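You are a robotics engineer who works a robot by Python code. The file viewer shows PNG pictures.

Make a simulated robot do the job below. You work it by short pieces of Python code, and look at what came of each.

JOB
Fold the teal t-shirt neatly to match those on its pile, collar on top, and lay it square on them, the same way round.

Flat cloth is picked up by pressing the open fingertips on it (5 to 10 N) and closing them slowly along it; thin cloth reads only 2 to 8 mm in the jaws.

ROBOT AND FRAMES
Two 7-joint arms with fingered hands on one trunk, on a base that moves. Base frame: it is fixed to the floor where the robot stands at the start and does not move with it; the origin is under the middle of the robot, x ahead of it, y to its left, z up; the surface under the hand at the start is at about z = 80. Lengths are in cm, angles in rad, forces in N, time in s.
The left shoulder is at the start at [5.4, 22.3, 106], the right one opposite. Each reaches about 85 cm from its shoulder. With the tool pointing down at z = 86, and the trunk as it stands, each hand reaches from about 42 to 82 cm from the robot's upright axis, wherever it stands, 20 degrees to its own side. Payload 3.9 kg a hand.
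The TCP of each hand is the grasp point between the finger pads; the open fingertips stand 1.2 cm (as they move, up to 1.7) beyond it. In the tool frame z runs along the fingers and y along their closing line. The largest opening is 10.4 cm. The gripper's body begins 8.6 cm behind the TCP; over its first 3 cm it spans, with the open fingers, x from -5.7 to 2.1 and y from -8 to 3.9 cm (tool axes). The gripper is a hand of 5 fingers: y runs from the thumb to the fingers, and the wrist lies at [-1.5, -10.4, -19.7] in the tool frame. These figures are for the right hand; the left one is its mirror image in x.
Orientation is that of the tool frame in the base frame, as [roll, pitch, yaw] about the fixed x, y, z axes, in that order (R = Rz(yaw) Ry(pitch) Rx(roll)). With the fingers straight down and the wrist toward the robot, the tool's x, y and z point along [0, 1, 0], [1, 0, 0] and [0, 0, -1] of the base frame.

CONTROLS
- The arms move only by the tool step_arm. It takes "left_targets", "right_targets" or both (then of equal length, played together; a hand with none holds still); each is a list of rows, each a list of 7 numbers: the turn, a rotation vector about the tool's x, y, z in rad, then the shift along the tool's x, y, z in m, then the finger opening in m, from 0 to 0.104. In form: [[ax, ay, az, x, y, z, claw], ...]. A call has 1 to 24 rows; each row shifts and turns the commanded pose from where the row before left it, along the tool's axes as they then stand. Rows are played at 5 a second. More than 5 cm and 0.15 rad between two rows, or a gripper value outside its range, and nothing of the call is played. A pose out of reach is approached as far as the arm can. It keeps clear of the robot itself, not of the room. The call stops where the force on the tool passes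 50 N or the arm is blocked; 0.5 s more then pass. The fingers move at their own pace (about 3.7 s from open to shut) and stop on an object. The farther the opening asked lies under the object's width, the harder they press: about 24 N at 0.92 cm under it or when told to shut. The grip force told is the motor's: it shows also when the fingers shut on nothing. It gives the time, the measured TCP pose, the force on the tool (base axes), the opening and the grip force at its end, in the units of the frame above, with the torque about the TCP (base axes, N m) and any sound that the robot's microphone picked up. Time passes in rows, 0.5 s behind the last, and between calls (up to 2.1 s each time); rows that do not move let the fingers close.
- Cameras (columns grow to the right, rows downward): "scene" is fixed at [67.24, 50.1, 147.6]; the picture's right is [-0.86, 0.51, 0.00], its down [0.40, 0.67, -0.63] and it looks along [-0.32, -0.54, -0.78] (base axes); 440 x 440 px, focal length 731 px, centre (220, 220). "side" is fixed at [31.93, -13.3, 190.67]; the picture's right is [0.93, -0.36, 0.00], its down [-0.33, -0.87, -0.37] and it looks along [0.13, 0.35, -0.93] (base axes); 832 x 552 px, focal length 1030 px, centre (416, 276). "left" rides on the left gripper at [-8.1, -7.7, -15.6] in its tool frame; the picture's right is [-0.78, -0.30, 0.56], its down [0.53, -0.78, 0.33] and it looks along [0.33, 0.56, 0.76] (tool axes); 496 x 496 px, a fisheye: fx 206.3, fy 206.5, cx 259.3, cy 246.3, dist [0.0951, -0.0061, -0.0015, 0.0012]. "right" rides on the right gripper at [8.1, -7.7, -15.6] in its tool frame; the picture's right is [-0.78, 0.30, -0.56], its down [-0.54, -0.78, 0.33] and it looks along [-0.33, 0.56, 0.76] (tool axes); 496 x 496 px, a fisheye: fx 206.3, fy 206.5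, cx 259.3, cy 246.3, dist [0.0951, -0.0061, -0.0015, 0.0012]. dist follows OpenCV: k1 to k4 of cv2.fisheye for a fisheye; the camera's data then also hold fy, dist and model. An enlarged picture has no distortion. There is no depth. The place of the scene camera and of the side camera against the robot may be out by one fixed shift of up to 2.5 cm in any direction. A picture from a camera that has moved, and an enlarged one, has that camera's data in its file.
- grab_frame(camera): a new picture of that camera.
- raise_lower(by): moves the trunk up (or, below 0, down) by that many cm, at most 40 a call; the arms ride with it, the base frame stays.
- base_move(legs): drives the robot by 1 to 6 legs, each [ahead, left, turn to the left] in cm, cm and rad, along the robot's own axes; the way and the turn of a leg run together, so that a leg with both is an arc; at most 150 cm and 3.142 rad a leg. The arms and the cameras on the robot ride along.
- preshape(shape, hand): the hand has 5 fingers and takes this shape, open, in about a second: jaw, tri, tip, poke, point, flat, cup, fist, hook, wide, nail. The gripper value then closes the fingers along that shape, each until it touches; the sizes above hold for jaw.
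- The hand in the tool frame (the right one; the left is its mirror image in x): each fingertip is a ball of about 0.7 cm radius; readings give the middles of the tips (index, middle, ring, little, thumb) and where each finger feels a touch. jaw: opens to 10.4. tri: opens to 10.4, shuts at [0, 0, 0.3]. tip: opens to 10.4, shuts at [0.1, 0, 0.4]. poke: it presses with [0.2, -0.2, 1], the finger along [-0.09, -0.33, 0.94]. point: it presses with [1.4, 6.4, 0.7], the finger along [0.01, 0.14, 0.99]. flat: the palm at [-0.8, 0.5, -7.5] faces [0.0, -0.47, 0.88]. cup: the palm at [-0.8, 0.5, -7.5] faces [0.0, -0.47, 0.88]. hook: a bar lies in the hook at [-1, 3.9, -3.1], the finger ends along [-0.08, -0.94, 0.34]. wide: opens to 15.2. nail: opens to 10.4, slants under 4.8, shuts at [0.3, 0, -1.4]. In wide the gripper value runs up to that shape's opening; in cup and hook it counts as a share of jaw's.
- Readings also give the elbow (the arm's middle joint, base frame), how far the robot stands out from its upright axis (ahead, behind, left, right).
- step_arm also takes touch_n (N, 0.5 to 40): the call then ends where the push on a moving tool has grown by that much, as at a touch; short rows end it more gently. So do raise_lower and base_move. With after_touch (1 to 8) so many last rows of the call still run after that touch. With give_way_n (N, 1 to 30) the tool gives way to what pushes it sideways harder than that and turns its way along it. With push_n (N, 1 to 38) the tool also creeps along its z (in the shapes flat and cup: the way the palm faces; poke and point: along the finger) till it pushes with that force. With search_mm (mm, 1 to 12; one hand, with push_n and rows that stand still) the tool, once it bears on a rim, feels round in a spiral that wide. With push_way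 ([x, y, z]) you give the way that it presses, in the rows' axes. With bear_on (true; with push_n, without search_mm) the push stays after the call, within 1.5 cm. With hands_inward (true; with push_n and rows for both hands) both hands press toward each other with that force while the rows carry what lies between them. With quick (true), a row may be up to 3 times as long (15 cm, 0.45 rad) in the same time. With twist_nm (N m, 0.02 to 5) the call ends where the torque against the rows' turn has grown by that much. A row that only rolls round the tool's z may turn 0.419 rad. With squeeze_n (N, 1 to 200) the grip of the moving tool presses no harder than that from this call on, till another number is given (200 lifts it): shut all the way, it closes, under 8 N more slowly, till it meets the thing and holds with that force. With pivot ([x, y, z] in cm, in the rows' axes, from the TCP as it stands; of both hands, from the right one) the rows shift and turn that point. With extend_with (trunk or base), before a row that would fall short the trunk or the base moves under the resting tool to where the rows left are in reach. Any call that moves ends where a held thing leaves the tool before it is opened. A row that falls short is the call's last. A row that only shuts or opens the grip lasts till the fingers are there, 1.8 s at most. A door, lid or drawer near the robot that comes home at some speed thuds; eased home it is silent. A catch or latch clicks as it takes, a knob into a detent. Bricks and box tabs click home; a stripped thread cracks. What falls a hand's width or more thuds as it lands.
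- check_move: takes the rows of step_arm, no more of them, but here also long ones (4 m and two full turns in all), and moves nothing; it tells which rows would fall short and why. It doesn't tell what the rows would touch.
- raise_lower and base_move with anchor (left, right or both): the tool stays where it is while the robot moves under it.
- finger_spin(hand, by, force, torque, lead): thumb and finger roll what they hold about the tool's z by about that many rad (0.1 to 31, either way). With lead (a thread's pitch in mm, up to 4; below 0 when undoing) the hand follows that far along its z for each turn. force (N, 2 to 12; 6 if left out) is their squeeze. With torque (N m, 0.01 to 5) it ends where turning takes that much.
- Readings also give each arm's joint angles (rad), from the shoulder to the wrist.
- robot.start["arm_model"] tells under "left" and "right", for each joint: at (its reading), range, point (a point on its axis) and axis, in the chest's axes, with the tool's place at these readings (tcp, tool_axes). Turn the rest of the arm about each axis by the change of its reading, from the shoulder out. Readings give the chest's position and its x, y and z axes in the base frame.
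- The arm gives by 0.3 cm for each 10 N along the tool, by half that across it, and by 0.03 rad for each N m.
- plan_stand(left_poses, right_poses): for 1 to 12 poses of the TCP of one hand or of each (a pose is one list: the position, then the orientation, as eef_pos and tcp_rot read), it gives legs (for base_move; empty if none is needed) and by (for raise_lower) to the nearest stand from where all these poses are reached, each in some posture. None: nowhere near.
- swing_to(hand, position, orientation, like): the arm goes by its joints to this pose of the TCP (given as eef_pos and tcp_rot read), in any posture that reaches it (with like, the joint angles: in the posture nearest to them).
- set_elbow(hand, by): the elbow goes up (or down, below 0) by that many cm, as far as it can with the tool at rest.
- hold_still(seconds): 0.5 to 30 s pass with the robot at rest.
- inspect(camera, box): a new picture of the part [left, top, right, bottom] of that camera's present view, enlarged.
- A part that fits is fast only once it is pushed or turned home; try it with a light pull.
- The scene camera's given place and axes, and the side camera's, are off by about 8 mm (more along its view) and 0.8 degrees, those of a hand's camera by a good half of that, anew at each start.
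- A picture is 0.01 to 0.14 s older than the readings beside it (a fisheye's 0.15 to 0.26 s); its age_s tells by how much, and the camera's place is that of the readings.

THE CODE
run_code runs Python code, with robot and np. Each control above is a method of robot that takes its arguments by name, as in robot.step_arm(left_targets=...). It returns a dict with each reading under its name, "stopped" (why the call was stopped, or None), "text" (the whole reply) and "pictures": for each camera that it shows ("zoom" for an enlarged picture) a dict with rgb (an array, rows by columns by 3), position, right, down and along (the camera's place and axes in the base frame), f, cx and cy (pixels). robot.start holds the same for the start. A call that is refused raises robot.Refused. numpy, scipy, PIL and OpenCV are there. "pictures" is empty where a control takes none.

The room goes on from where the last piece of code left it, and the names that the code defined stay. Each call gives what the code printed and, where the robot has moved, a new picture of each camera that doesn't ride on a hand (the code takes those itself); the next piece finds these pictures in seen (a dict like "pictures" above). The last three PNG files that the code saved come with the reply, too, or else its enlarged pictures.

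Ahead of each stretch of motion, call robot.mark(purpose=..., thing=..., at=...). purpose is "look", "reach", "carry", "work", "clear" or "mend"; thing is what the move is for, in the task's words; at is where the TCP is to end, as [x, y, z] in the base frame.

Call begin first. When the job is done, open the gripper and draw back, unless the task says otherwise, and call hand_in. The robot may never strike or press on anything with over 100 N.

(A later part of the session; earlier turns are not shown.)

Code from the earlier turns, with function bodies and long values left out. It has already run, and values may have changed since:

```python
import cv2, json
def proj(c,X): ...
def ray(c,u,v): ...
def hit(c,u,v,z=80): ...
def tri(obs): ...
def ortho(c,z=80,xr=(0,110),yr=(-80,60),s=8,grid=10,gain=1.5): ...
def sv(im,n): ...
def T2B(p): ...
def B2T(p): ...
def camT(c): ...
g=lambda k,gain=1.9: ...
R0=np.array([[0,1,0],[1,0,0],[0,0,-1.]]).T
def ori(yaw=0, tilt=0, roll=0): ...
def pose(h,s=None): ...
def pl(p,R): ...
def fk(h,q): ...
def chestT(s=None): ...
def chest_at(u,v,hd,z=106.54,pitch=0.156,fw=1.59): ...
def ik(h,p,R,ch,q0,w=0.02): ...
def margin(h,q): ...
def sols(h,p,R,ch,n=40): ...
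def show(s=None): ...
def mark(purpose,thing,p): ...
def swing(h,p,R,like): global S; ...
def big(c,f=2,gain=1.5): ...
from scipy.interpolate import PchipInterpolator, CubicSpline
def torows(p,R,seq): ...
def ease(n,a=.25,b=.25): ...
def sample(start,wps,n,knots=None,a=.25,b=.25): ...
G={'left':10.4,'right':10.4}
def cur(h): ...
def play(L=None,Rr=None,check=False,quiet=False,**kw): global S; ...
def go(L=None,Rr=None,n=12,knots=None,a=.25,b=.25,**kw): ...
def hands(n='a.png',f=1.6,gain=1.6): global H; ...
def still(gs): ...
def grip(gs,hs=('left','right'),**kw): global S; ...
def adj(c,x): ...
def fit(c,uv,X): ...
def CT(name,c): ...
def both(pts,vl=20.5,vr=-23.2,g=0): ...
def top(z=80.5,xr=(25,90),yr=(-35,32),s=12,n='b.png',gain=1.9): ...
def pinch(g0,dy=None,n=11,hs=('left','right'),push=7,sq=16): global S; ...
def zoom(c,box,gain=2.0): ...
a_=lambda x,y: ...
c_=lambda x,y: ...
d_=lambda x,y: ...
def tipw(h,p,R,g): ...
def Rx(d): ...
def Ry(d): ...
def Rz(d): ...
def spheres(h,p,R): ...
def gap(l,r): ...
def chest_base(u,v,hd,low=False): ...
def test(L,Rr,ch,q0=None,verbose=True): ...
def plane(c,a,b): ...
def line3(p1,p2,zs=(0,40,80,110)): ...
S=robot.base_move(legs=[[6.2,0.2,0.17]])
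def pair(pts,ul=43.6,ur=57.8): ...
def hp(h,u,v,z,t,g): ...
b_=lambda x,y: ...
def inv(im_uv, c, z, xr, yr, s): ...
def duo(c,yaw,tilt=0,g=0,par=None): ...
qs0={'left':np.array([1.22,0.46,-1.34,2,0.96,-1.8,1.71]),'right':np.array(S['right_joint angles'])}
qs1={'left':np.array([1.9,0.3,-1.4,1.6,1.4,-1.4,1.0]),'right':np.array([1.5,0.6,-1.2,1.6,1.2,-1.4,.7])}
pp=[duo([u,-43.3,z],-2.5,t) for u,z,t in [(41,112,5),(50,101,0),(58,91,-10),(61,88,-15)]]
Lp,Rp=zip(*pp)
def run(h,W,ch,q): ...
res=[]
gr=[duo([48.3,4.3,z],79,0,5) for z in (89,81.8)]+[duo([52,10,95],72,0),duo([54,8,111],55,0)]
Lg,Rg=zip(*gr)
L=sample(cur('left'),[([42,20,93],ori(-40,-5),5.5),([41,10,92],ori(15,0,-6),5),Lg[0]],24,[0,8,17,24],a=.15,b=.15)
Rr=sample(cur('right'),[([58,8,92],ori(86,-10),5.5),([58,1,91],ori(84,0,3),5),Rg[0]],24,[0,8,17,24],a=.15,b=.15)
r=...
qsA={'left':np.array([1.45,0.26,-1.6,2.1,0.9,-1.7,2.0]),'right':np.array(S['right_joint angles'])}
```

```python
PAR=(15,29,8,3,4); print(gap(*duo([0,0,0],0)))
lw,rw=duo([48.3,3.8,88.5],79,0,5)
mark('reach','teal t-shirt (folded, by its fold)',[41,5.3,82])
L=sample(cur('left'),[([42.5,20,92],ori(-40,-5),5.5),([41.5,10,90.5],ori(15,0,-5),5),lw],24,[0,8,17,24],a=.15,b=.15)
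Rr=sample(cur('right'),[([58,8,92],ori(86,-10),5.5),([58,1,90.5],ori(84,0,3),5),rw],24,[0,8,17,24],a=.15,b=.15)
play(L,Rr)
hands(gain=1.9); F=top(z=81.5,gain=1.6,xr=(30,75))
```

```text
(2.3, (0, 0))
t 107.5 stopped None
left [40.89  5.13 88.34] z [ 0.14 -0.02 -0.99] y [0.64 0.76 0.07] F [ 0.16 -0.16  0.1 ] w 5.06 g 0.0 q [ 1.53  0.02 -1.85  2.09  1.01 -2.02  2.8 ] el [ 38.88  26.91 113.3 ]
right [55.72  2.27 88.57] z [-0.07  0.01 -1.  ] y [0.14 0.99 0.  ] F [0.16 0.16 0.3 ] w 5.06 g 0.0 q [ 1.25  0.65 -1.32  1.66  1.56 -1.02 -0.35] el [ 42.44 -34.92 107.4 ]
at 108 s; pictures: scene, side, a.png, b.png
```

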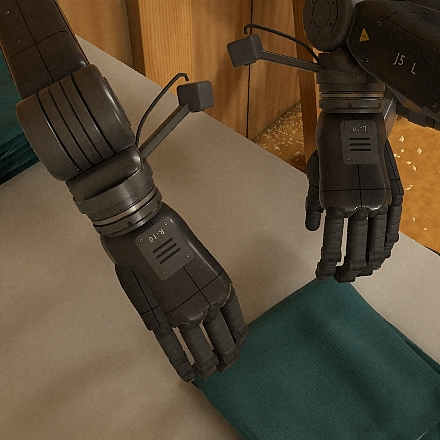

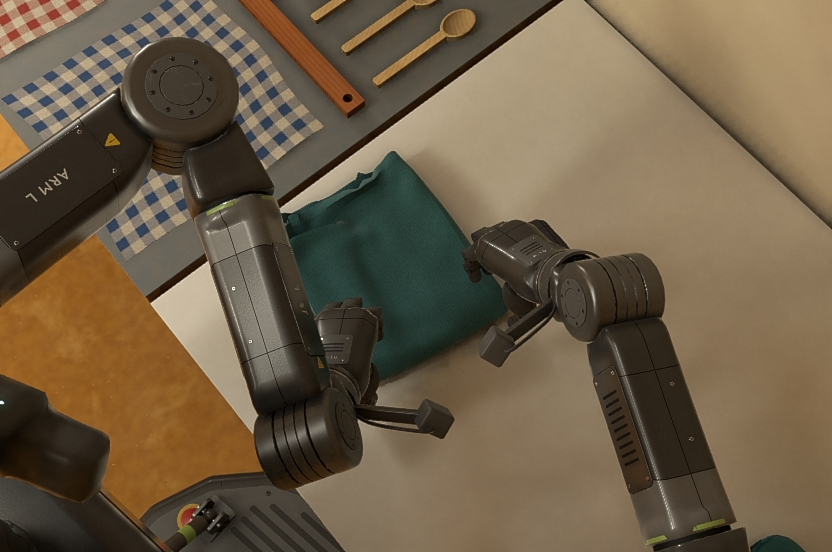

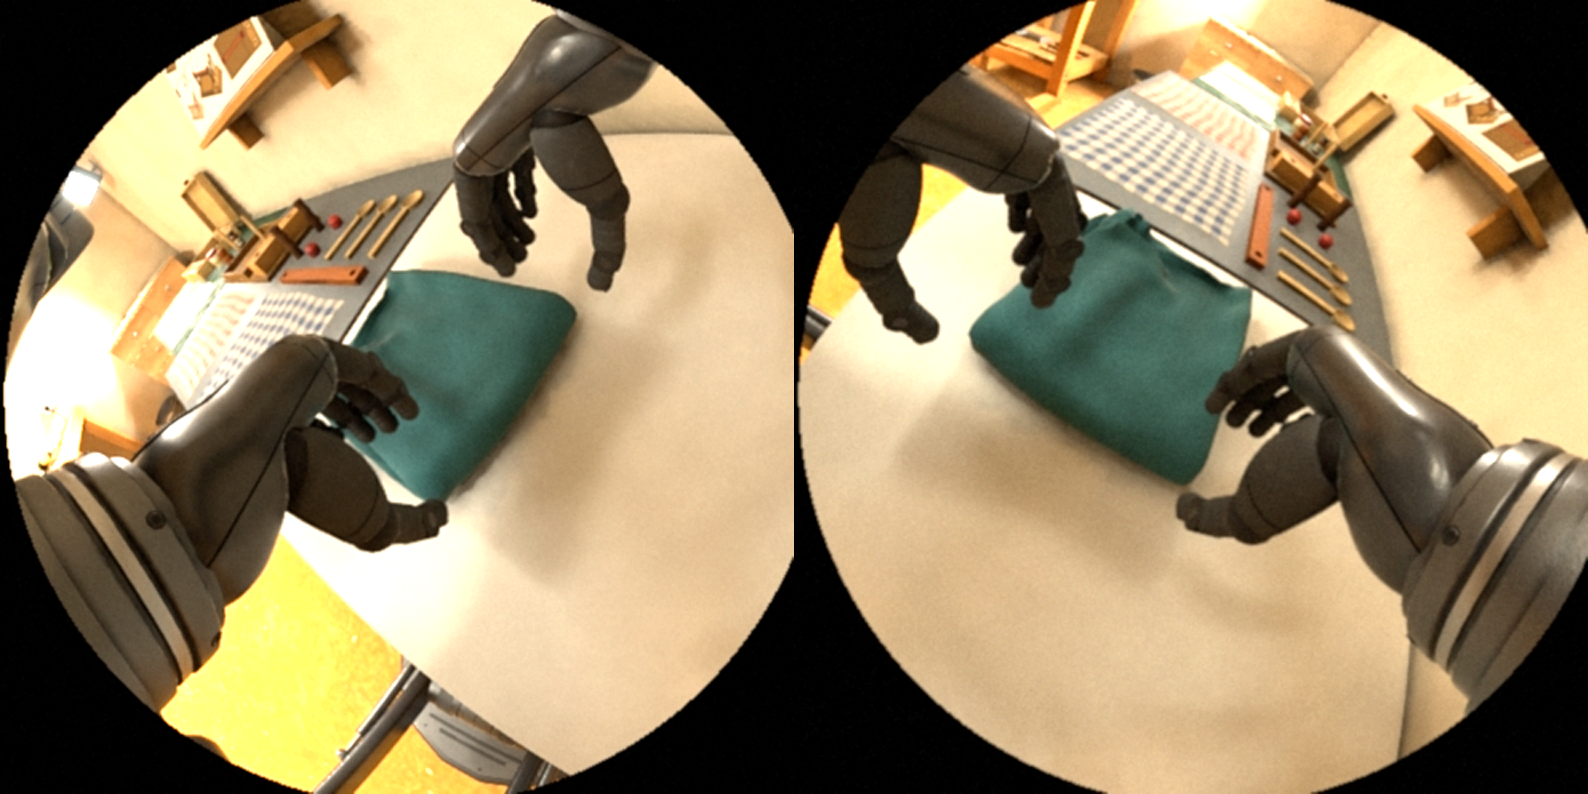

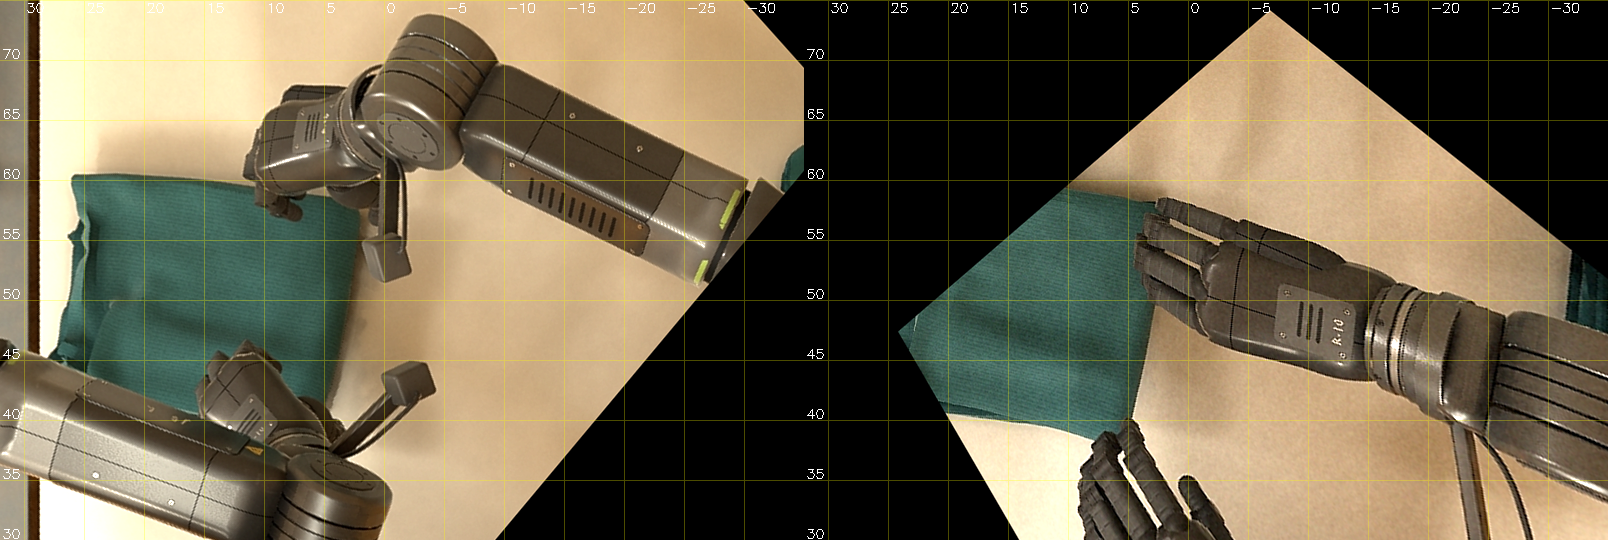

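```python
sv(np.hstack([ortho(camT(H['left']),z=81.2,xr=(34,64),yr=(-4,30),s=22,grid=2,gain=1.8),ortho(camT(H['right']),z=81.2,xr=(34,64),yr=(-4,30),s=22,grid=2,gain=1.8)]),'a.png')
zc,a=zoom('left',[240,170,380,330],2.2); zd,b=zoom('right',[100,180,270,320],2.2)
sv(cv2.resize(np.hstack([a,b]),None,fx=1.5,fy=1.5,interpolation=cv2.INTER_CUBIC),'b.png')
lf,rt=camT(H['left']),camT(H['right'])
print(tri([(lf,576/1.6,316/1.6),(rt,1188/1.6-496,484/1.6)]),tri([(lf,432/1.6,502/1.6),(rt,971/1.6-496,337/1.6)]))
```

```text
(array([59.48,  3.19, 78.14]), [0.11, 0.11]) (array([38.43,  6.85, 80.73]), [0.05, 0.05])
at 108 s; pictures: a.png, b.png
```

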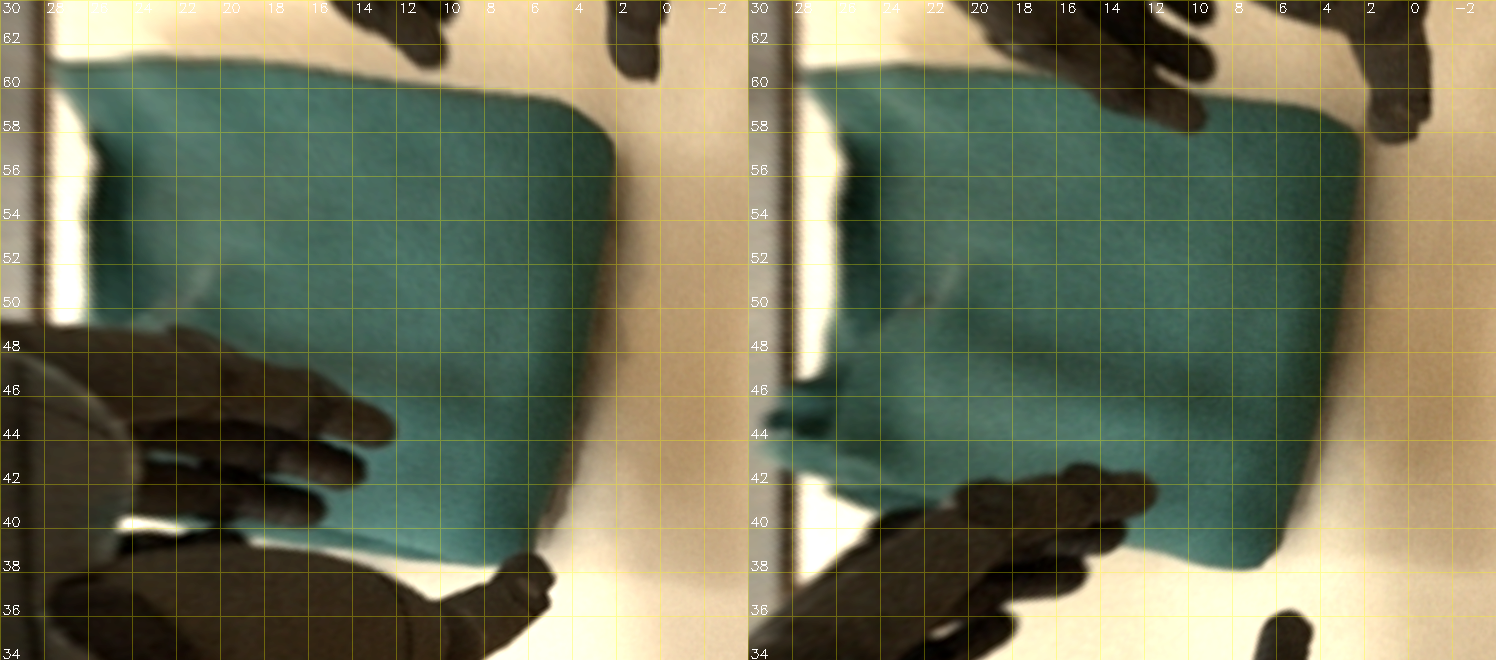

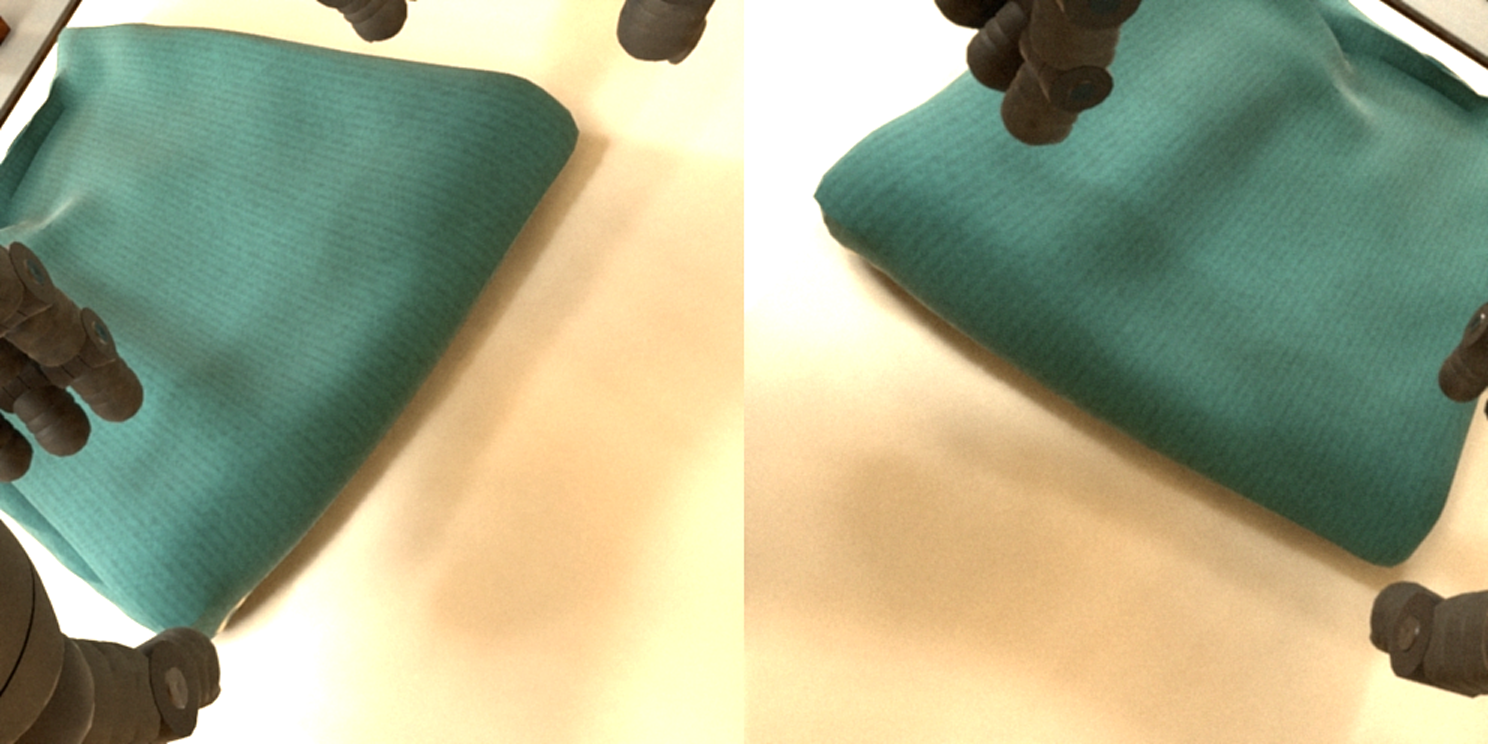

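```python
def grasp_pose(h,edge,n_yaw,splay,roll,tilt,depth,g,z):
    s=1 if h=='left' else -1
    R=Rz(n_yaw)@Rx(-s*roll)@Rz(-s*splay)@Ry(-tilt)@R0
    n=Rz(n_yaw)@[1,0,0]; yv=R[:,1]*[1,1,0]
    p=np.array([*edge,z])+n*depth-yv*(g/2+0.72)
    return (p,R,g)
for spl,t in [(29,12),(33,12),(33,10),(36,12)]:
    lw=grasp_pose('left',(42.3,4.75),77,spl,6,t,3.0,3.6,81.6); rw=grasp_pose('right',(55.3,2.25),80,5,4,t,3.0,3.6,81.6)
    q,e,pts=ik('left',lw[0],lw[1],chestT(),np.array(S['left_joint angles']),w=.05)
    print(spl,t,lw[0],rw[0],gap(lw,rw),e,q)
    print('   thumbs',lw[0]+lw[1]@[0,-2.55,.3],rw[0]+rw[1]@[0,-2.55,.3],'fingers',[lw[0]+lw[1]@a for a in ([-.6,2.5,.4],[1.1,2.5,.4],[2.75,2.6,0])],[rw[0]+rw[1]@a for a in ([.6,2.5,.4],[-1.1,2.5,.4],[-2.75,2.6,0])])
```

```text
29 12 [41.39  5.83 81.6 ] [55.57  2.76 81.6 ] (3.4, (0, 0)) 7.9444734087619e-05 [ 1.49 -0.15 -2.13  1.93  0.93 -1.98  2.91]
   thumbs [39.85  4.   80.66] [55.3   0.34 80.76] fingers [array([43.5 ,  7.31, 81.91]), array([42.25,  8.45, 81.76]), array([40.99,  9.57, 82.02])] [array([55.2 ,  5.32, 81.79]), array([56.89,  5.18, 81.67]), array([58.56,  5.04, 81.96])]
33 12 [41.26  5.95 81.6 ] [55.57  2.76 81.6 ] (4.5, (0, 0)) 6.779749977474949e-05 [ 1.49 -0.13 -2.14  1.97  0.87 -1.98  2.87]
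   thumbs [39.6   4.24 80.64] [55.3   0.34 80.76] fingers [array([43.47,  7.28, 81.92]), array([42.3 ,  8.5 , 81.78]), array([41.13,  9.7 , 82.04])] [array([55.2 ,  5.32, 81.79]), array([56.89,  5.18, 81.67]), array([58.56,  5.04, 81.96])]
33 10 [41.24  5.94 81.6 ] [55.57  2.74 81.6 ] (4.3, (0, 0)) 5.154053177614124e-05 [ 1.46 -0.09 -2.11  1.99  0.84 -1.98  2.83]
   thumbs [39.55  4.21 80.73] [55.31  0.3  80.85] fingers [array([43.47,  7.27, 81.84]), array([42.29,  8.49, 81.69]), array([41.13,  9.7 , 81.95])] [array([55.2 ,  5.31, 81.7 ]), array([56.89,  5.16, 81.58]), array([58.56,  5.04, 81.87])]
36 12 [41.18  6.04 81.6 ] [55.57  2.76 81.6 ] (5.4, (0, 0)) 6.16168445688494e-05 [ 1.48 -0.11 -2.15  2.    0.82 -1.98  2.83]
   thumbs [39.43  4.43 80.63] [55.3   0.34 80.76] fingers [array([43.45,  7.25, 81.93]), array([42.35,  8.53, 81.79]), array([41.24,  9.8 , 82.06])] [array([55.2 ,  5.32, 81.79]), array([56.89,  5.18, 81.67]), array([58.56,  5.04, 81.96])]
at 108 s; pictures: none, as the robot has not moved
```

```python
lw=grasp_pose('left',(41.9,4.85),77,32,6,11,3.0,3.6,82.7); rw=grasp_pose('right',(55.1,2.3),80,5,4,12,3.0,3.6,82.7)
up=lambda w,dz,g=None:(w[0]+[0,0,dz],w[1],w[2] if g is None else g)
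L=sample(cur('left'),[up(lw,2.5),lw],9); Rr=sample(cur('right'),[up(rw,2.5),rw],9)
r=robot.check_move(left_targets=torows(*pose('left'),L+[up(lw,-1.2),up(lw,5)]),right_targets=torows(*pose('right'),Rr+[up(rw,-1.2),up(rw,5)])); print(r['text'])
if 'every row' in r['text']:
    play(L,Rr); hands(gain=1.9)
```

```text
every row is in reach
left fingertips at the last pose, as now bent (base frame): [[38.6, 21.7, 88.2], [37.1, 22.5, 88.0], [35.6, 23.1, 88.3], [34.0, 23.8, 89.3], [35.4, 16.2, 86.6]]
right fingertips at the last pose, as now bent (base frame): [[50.1, 23.7, 88.1], [51.7, 24.1, 88.0], [53.3, 24.5, 88.2], [54.9, 24.8, 89.4], [52.1, 17.5, 86.7]]
t 109.7 stopped None
left [40.9   6.03 82.74] z [ 0.23  0.11 -0.97] y [0.67 0.7  0.25] F [0.1  0.28 0.5 ] w 3.67 g 0.1 q [ 1.49 -0.11 -2.1   2.    0.89 -2.01  2.86] el [ 38.94  23.08 111.6 ]
right [55.39  2.76 82.76] z [-0.04  0.22 -0.97] y [0.1  0.97 0.21] F [-0.09  0.35  0.7 ] w 3.54 g 0.1 q [ 1.03  0.69 -1.25  1.61  1.67 -0.79 -0.66] el [ 39.42 -36.63 102.5 ]
at 110 s; pictures: scene, side, a.png
```

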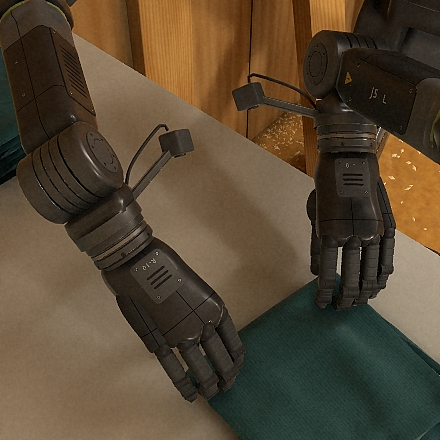

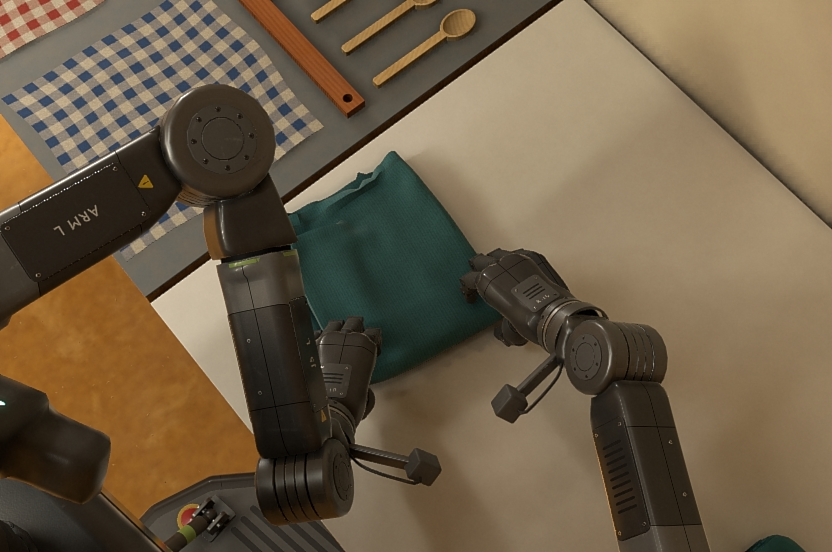

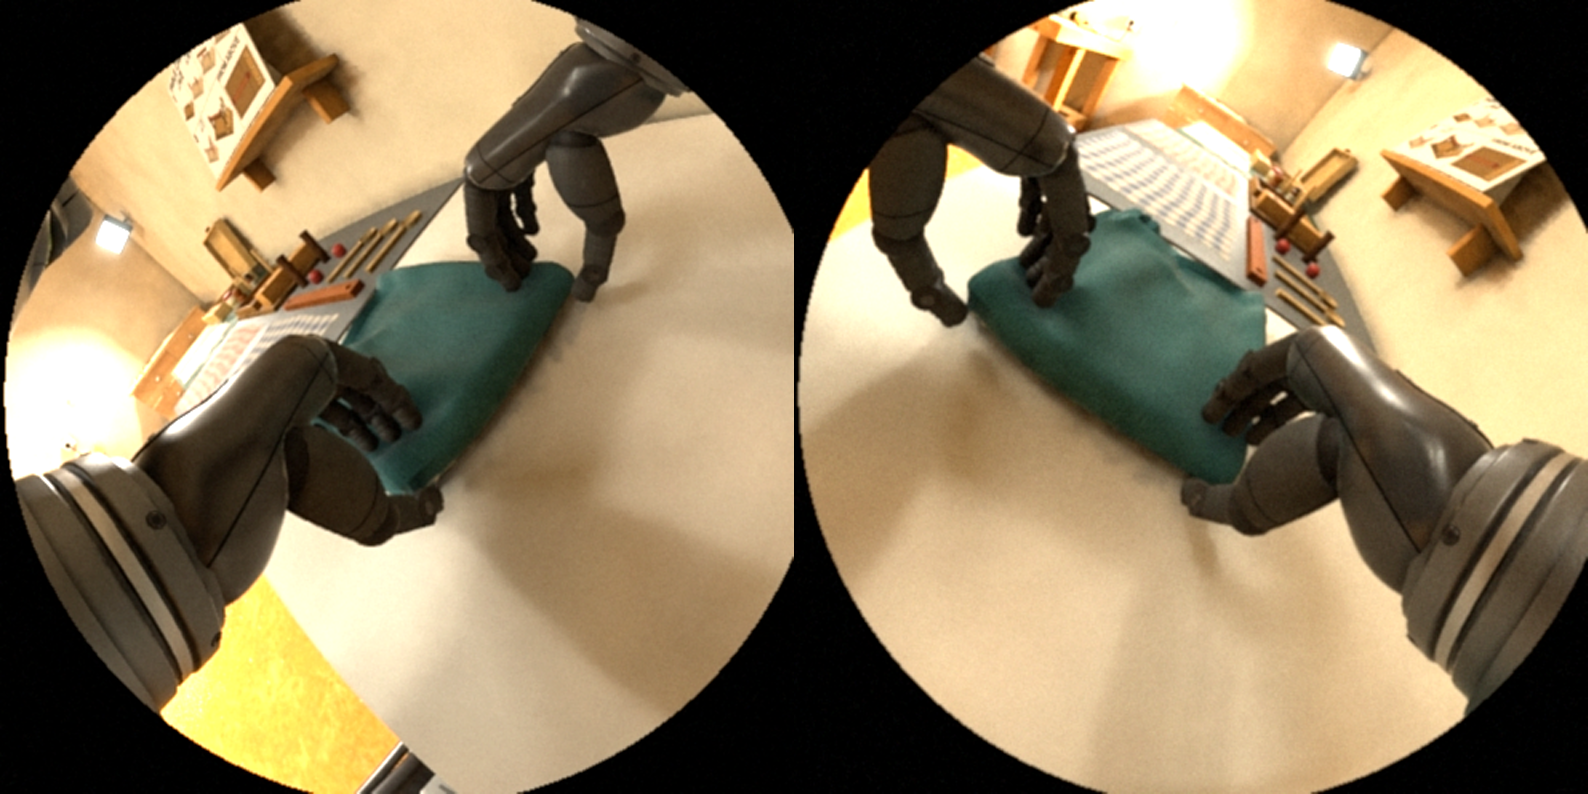

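```python
grip([3.6]*6,push_n=5)
hands(gain=1.9)
zc,a=zoom('left',[280,120,400,220],2.2); zd,b=zoom('right',[50,120,190,230],2.2)
sv(cv2.resize(np.hstack([a,b]),None,fx=1.5,fy=1.5,interpolation=cv2.INTER_CUBIC),'b.png')
```

```text
t 111.3 stopped None
left [41.06  6.15 81.94] z [ 0.23  0.11 -0.97] y [0.67 0.7  0.25] F [-0.04 -0.41  1.2 ] w 3.65 g 0.1 q [ 1.48 -0.11 -2.11  1.99  0.87 -2.    2.86] el [ 38.94  23.08 111.2 ]
right [55.39  3.03 81.95] z [-0.04  0.22 -0.97] y [0.1  0.97 0.21] F [-0.03 -0.09  0.7 ] w 3.54 g 0.0 q [ 1.01  0.68 -1.26  1.59  1.66 -0.78 -0.68] el [ 39.43 -36.31 102.09]
at 112 s; pictures: scene, side, a.png, b.png
```

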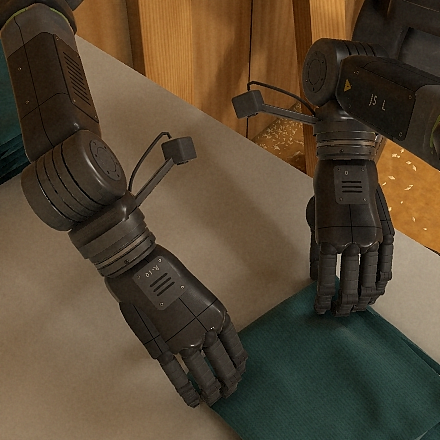

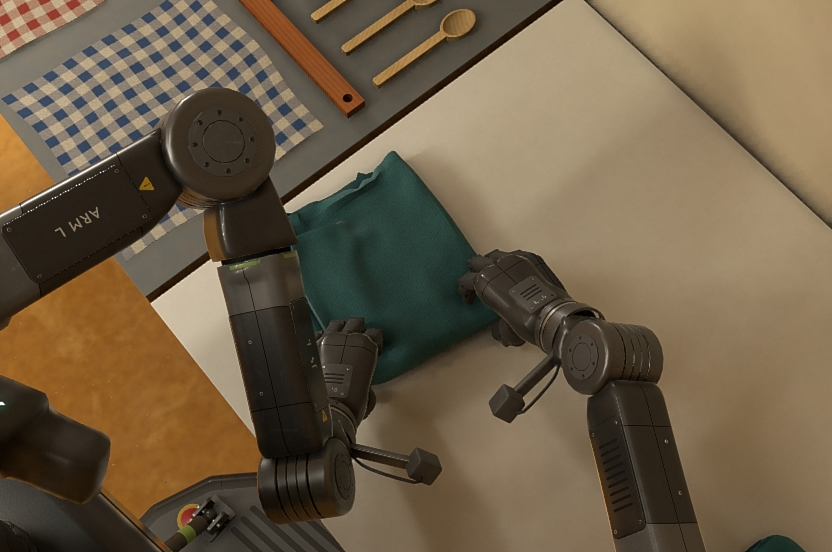

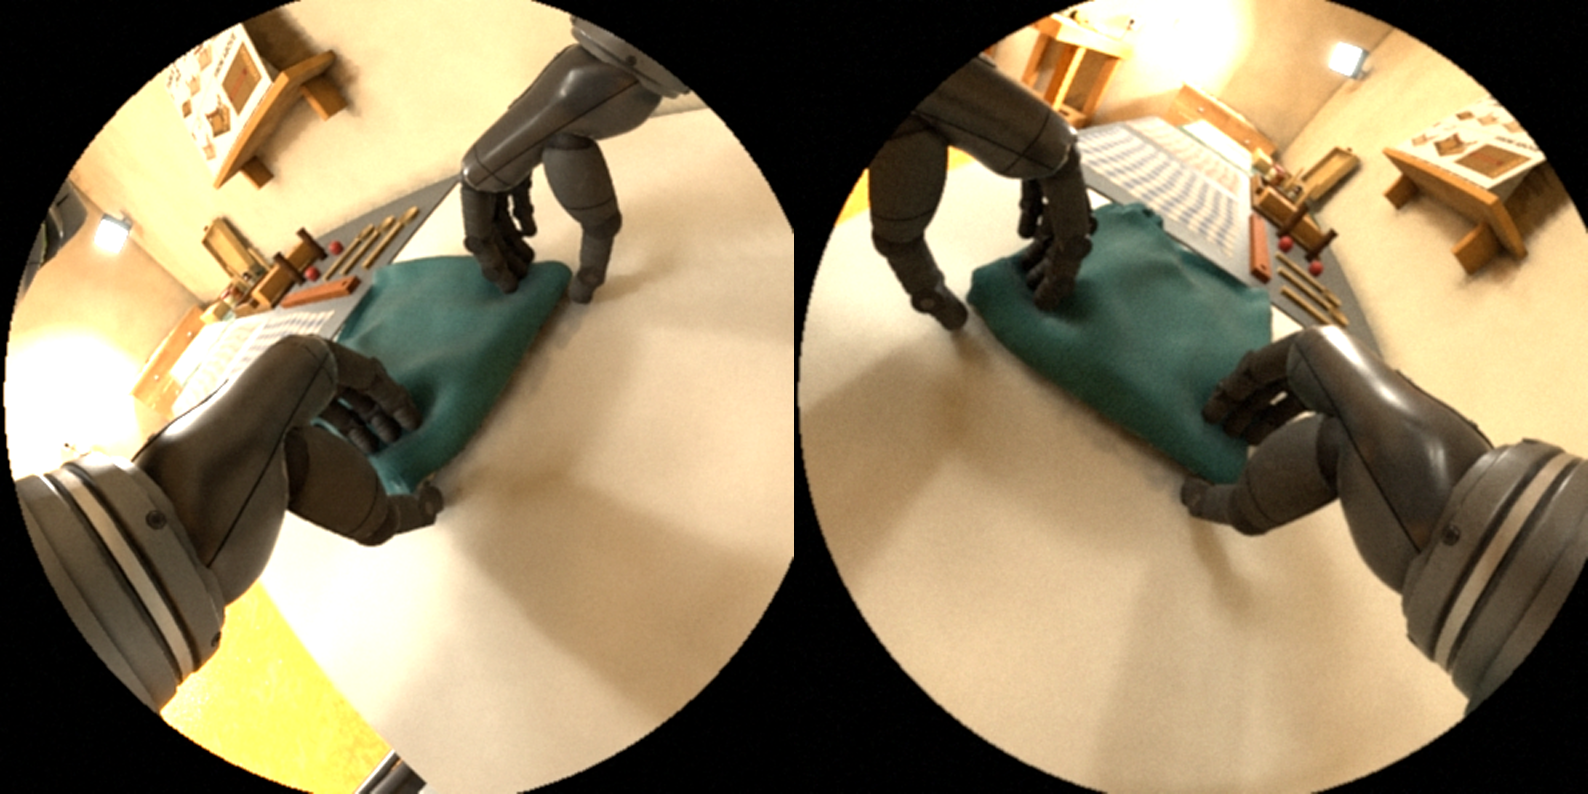

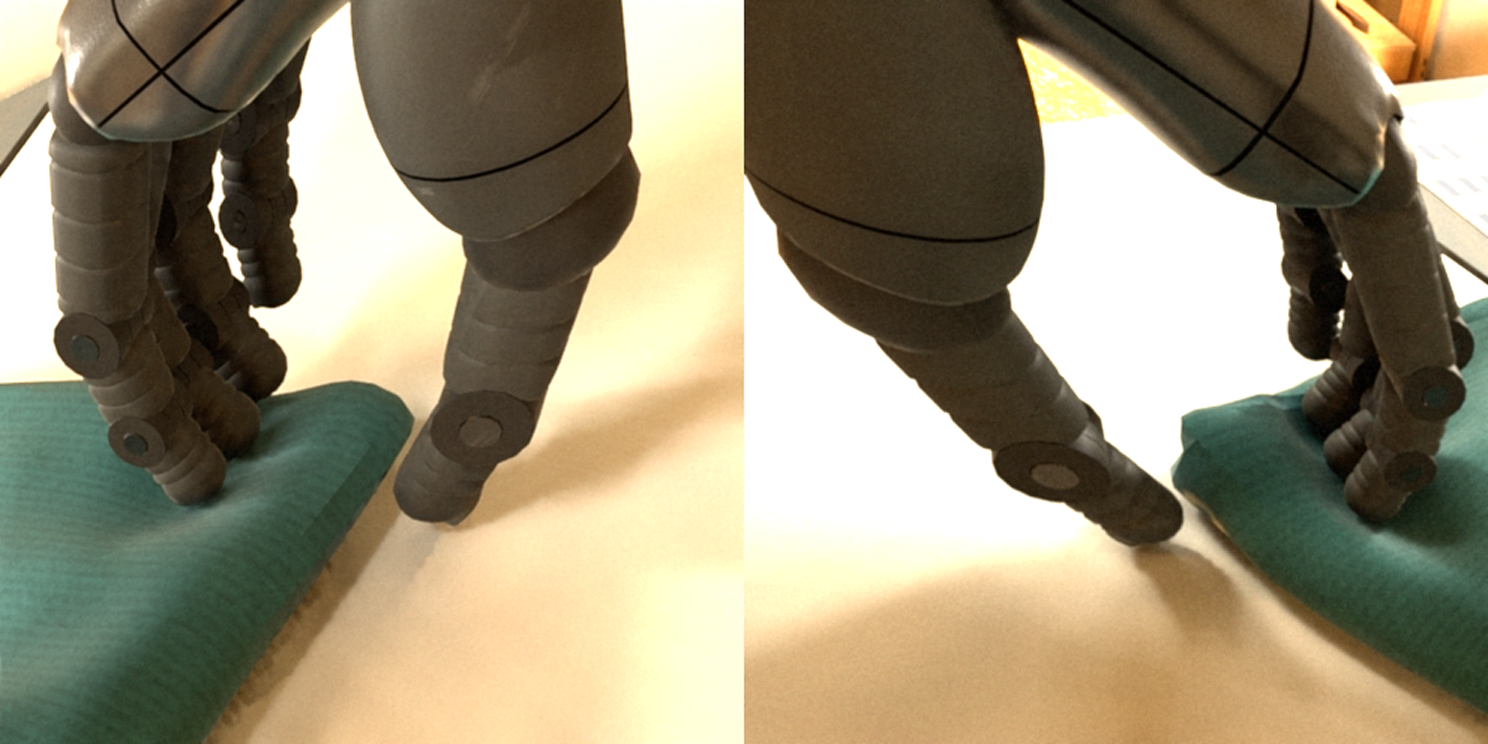

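```python
mark('carry','teal t-shirt (folded) to the pile',[61,-36,88])
n=11
rows={h+'_targets':still([3.6]*3)+[[0,0,0,0,0.9/100/n,0,float(g)/100] for g in np.linspace(3.6,0,n+1)[1:]]+still([0,0]) for h in ('left','right')}
S=robot.step_arm(**rows,push_n=5,squeeze_n=15); G['left']=G['right']=0; show(); print(S['left_fingertips'],S['right_fingertips'])
hands(gain=1.9)
zc,a=zoom('left',[280,120,400,220],2.2); zd,b=zoom('right',[50,120,190,230],2.2)
sv(cv2.resize(np.hstack([a,b]),None,fx=1.5,fy=1.5,interpolation=cv2.INTER_CUBIC),'b.png')
```

```text
t 117.7 stopped None
left [41.83  6.78 81.68] z [ 0.24  0.11 -0.97] y [0.67 0.7  0.25] F [-0.26 -0.44  4.7 ] w 1.19 g 14.8 q [ 1.48 -0.09 -2.12  1.98  0.85 -1.97  2.84] el [ 38.88  23.84 111.3 ]
right [55.45  3.94 81.79] z [-0.04  0.22 -0.97] y [0.1  0.97 0.22] F [ 0.88 -0.2   5.1 ] w 1.21 g 14.8 q [ 1.01  0.66 -1.26  1.58  1.65 -0.78 -0.67] el [ 39.69 -35.56 101.8 ]
[[-0.52, 1.35, 0.24], [1.04, 1.31, 0.25], [2.69, 0.94, 0.06], [4.28, 1.05, -1.19], [-0.09, -0.61, 0.11]] [[0.62, 1.04, 0.42], [-1.14, 1.35, 0.31], [-2.77, 0.75, 0.02], [-4.22, 0.87, -1.25], [-0.06, -0.66, 0.14]]
at 119 s; pictures: scene, side, a.png, b.png
```

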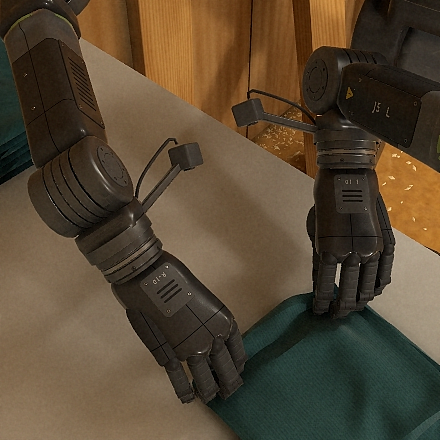

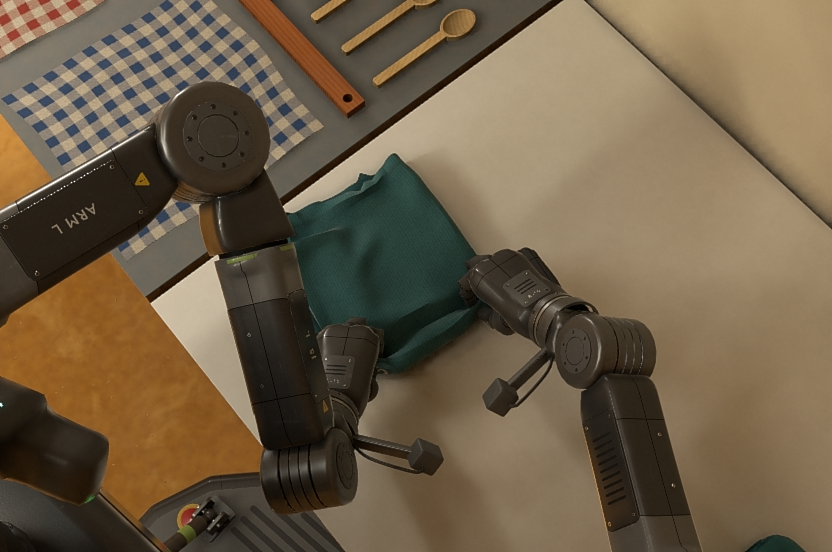

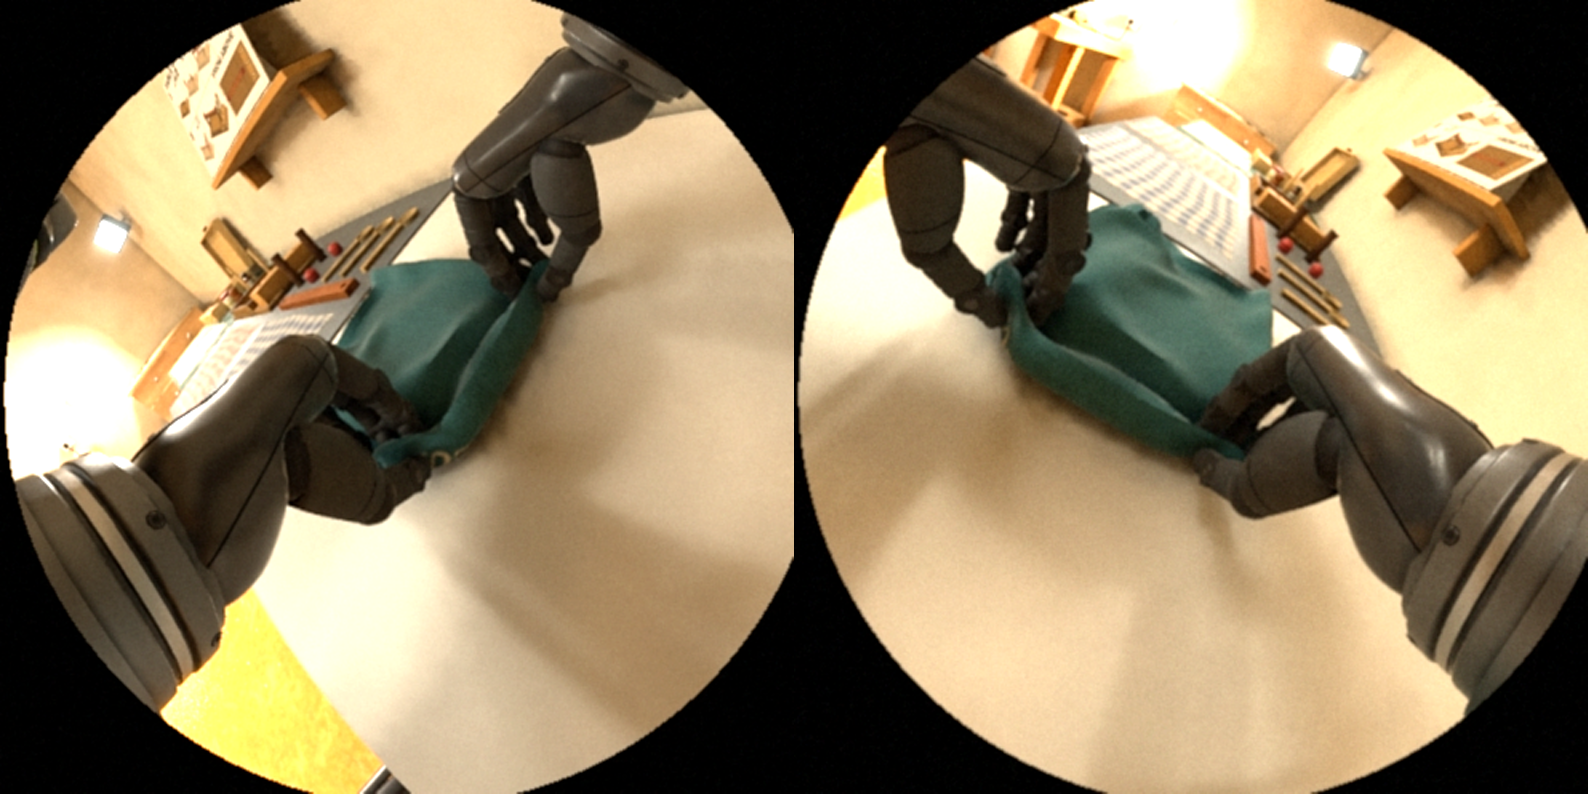

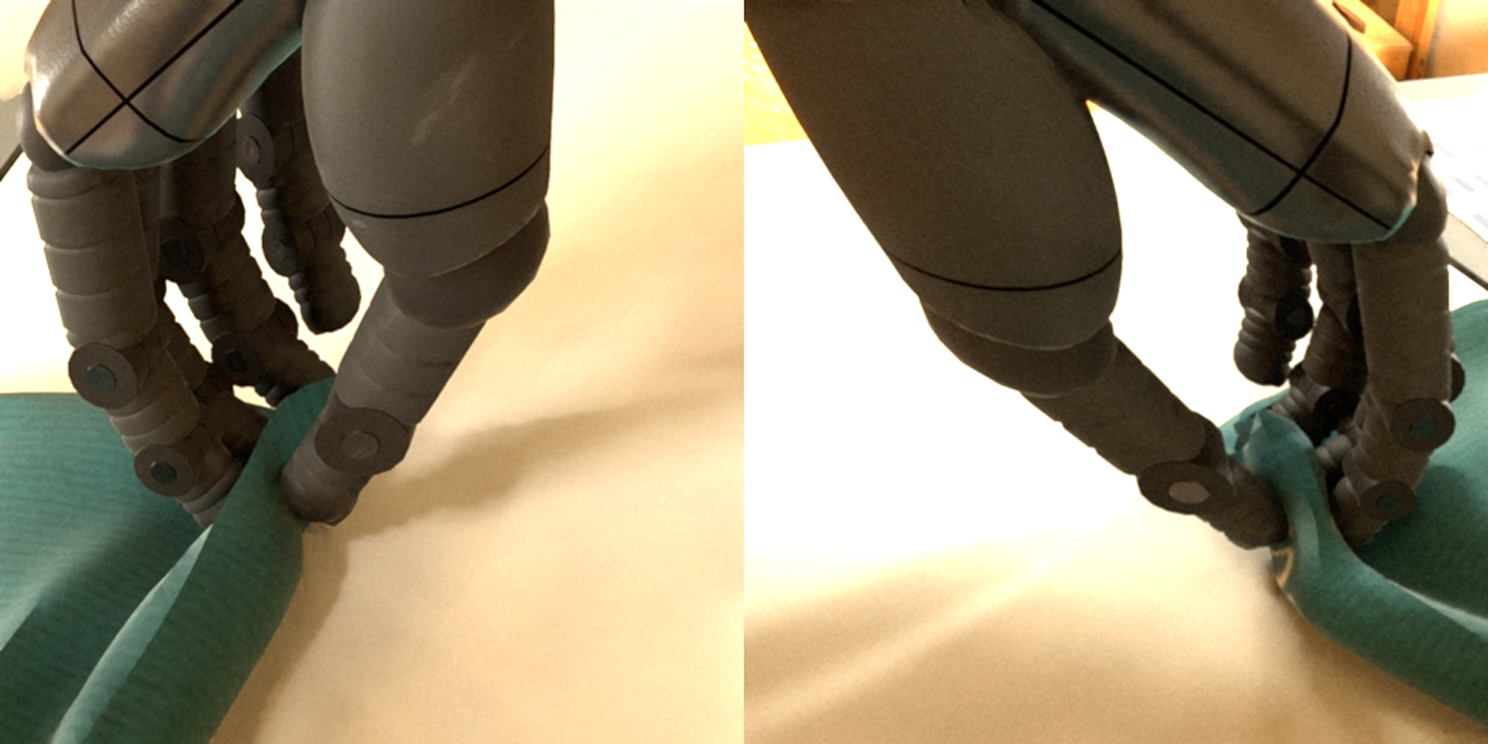

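```python
pL,RL0=pose('left'); pR,RR0=pose('right'); c0=(pL+pR)/2; y0=np.degrees(np.arctan2(-(pL-pR)[0],(pL-pR)[1])); W0=np.linalg.norm((pL-pR)[:2]); print(c0,y0,W0)
relL=Rz(y0).T@RL0; relR=Rz(y0).T@RR0
def held(c,yaw,tilt=0,g=0,w=None):
    w=w or W0+0.5; Rp=Rz(yaw)@Ry(-tilt); c=np.array(c,float)
    return (c+Rp@[0,w/2,0],Rp@relL,g),(c-Rp@[0,w/2,0],Rp@relR,g)
def pairstate():
    a,Ra=pose('left'); b,Rb=pose('right'); d=a-b; yaw=np.degrees(np.arctan2(-d[0],d[1]))
    M=Rz(yaw).T@Rb@relR.T; return np.r_[(a+b)/2,yaw,np.degrees(np.arctan2(M[2,0],M[0,0])),np.linalg.norm(d)]
def pairpath(wps,n,a=.25,b=.25,start=None,knots=None):
    X=np.array([pairstate() if start is None else start]+[list(w)+([W0+0.5] if len(w)==5 else []) for w in wps],float)
    d=np.linalg.norm(np.diff(X[:,:3],axis=0),axis=1)+0.15*np.abs(np.diff(X[:,3]))+0.1*np.abs(np.diff(X[:,4]))
    k=np.r_[0,np.cumsum(d)] if knots is None else np.array(knots,float); Y=PchipInterpolator(k/k[-1],X)(np.clip(ease(n,a,b),0,1))
    o=[held(y[:3],y[3],y[4],0,y[5]) for y in Y]; return [x[0] for x in o],[x[1] for x in o]
L,Rr=pairpath([(49.2,6.5,86,77,-3),(51,11,97,74,-8),(53,15,105,69,-10),(53,14,110.5,62,-10)],22)
print(min(gap(l,r)[0] for l,r in zip(L,Rr)))
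r=robot.check_move(left_targets=torows(*pose('left'),L),right_targets=torows(*pose('right'),Rr)); print(r['text'][:200])
if 'every row' in r['text']:
    play(L,Rr); hands(gain=1.7)
```

```text
[48.64  5.36 81.74] 78.22201525923987 13.92043821149319
3.3
every row is in reach
left fingertips at the last pose, as now bent (base frame): [[39.7, 32.3, 110.2], [38.5, 33.5, 109.9], [37.0, 34.2, 109.7], [35.6, 35.4, 110.7], [38.0, 31.2, 110.1]]
right finger
t 124.9 stopped None
left [ 46.65  17.59 110.21] z [ 0.18 -0.11 -0.98] y [0.85 0.51 0.1 ] F [ 1.07 -0.58 -0.5 ] w 1.03 g 14.4 q [ 2.15  0.67 -1.67  2.28  1.29 -1.61  2.01] el [ 26.44  45.15 130.  ]
right [ 59.39  10.81 110.22] z [-0.06  0.07 -1.  ] y [0.38 0.92 0.04] F [ 0.    0.32 -0.3 ] w 0.92 g 15.3 q [ 1.66  0.4  -1.22  1.45  1.6  -1.25  0.07] el [ 46.45 -26.67 118.5 ]
at 125 s; pictures: scene, side, a.png
```

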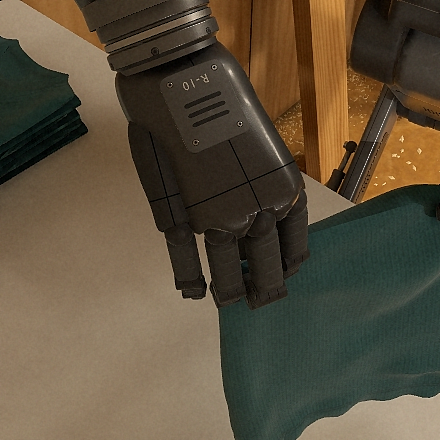

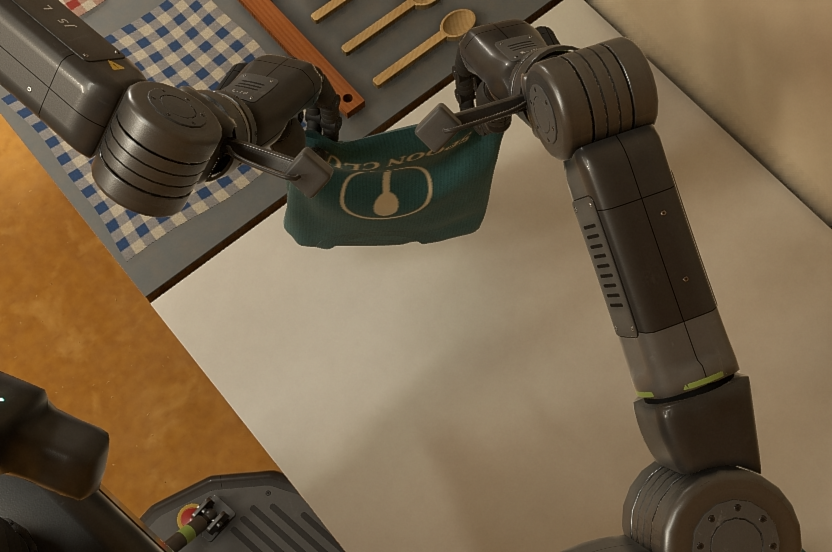

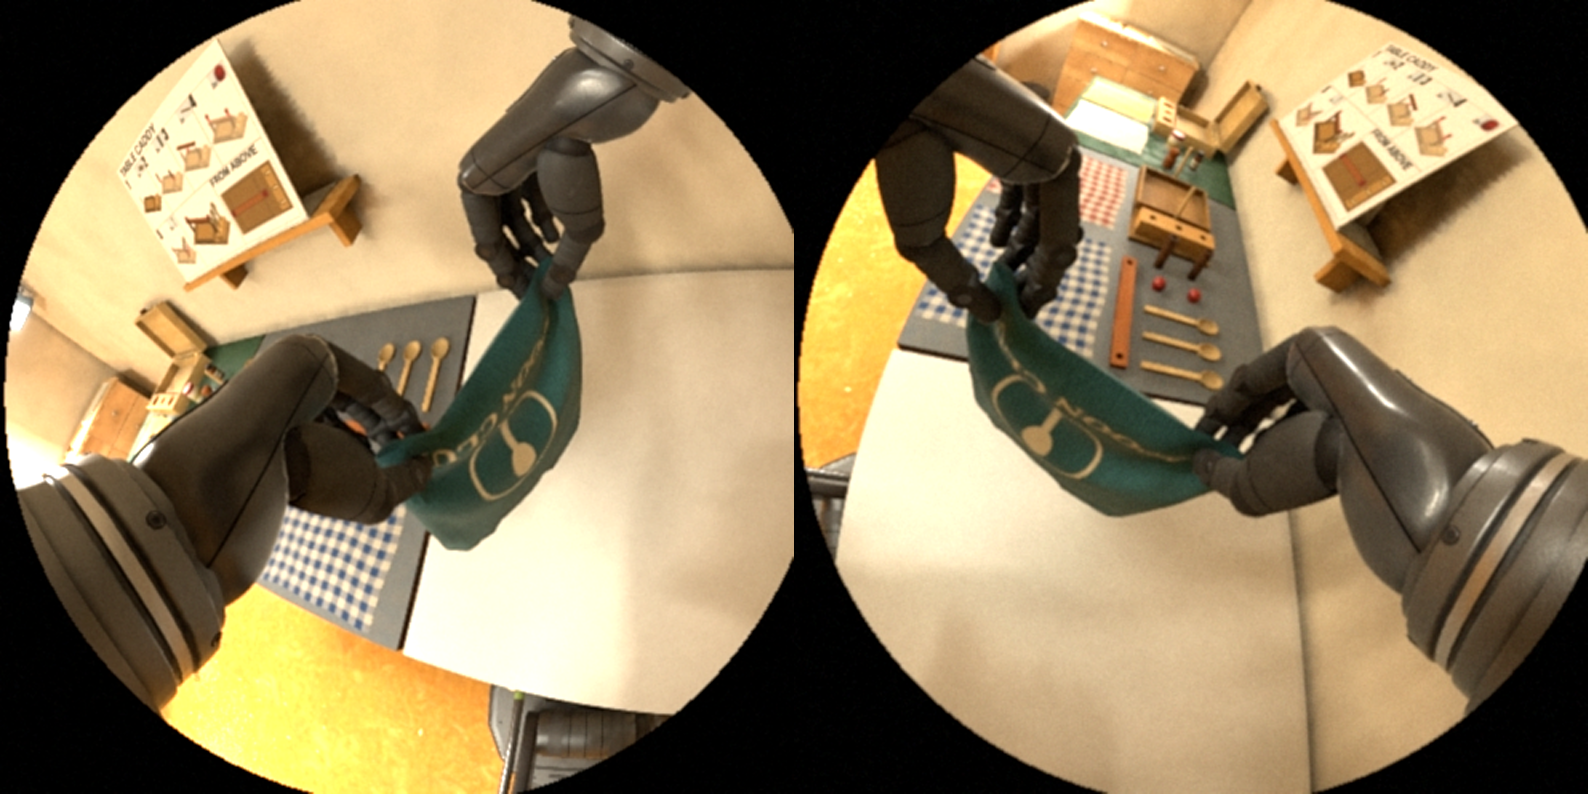

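```python
zf,a=zoom('scene',[200,180,440,440],2.6); zg,b=zoom('side',[270,110,520,270],2.4)
sv(np.hstack([cv2.resize(a,(552,552)),b]),'b.png')
zc,a=zoom('left',[240,170,390,350],2.4); zd,b=zoom('right',[90,170,280,340],2.4)
sv(cv2.resize(np.hstack([a,b]),None,fx=1.5,fy=1.5,interpolation=cv2.INTER_CUBIC),'a.png')
```

```text
at 125 s; pictures: b.png, a.png
```

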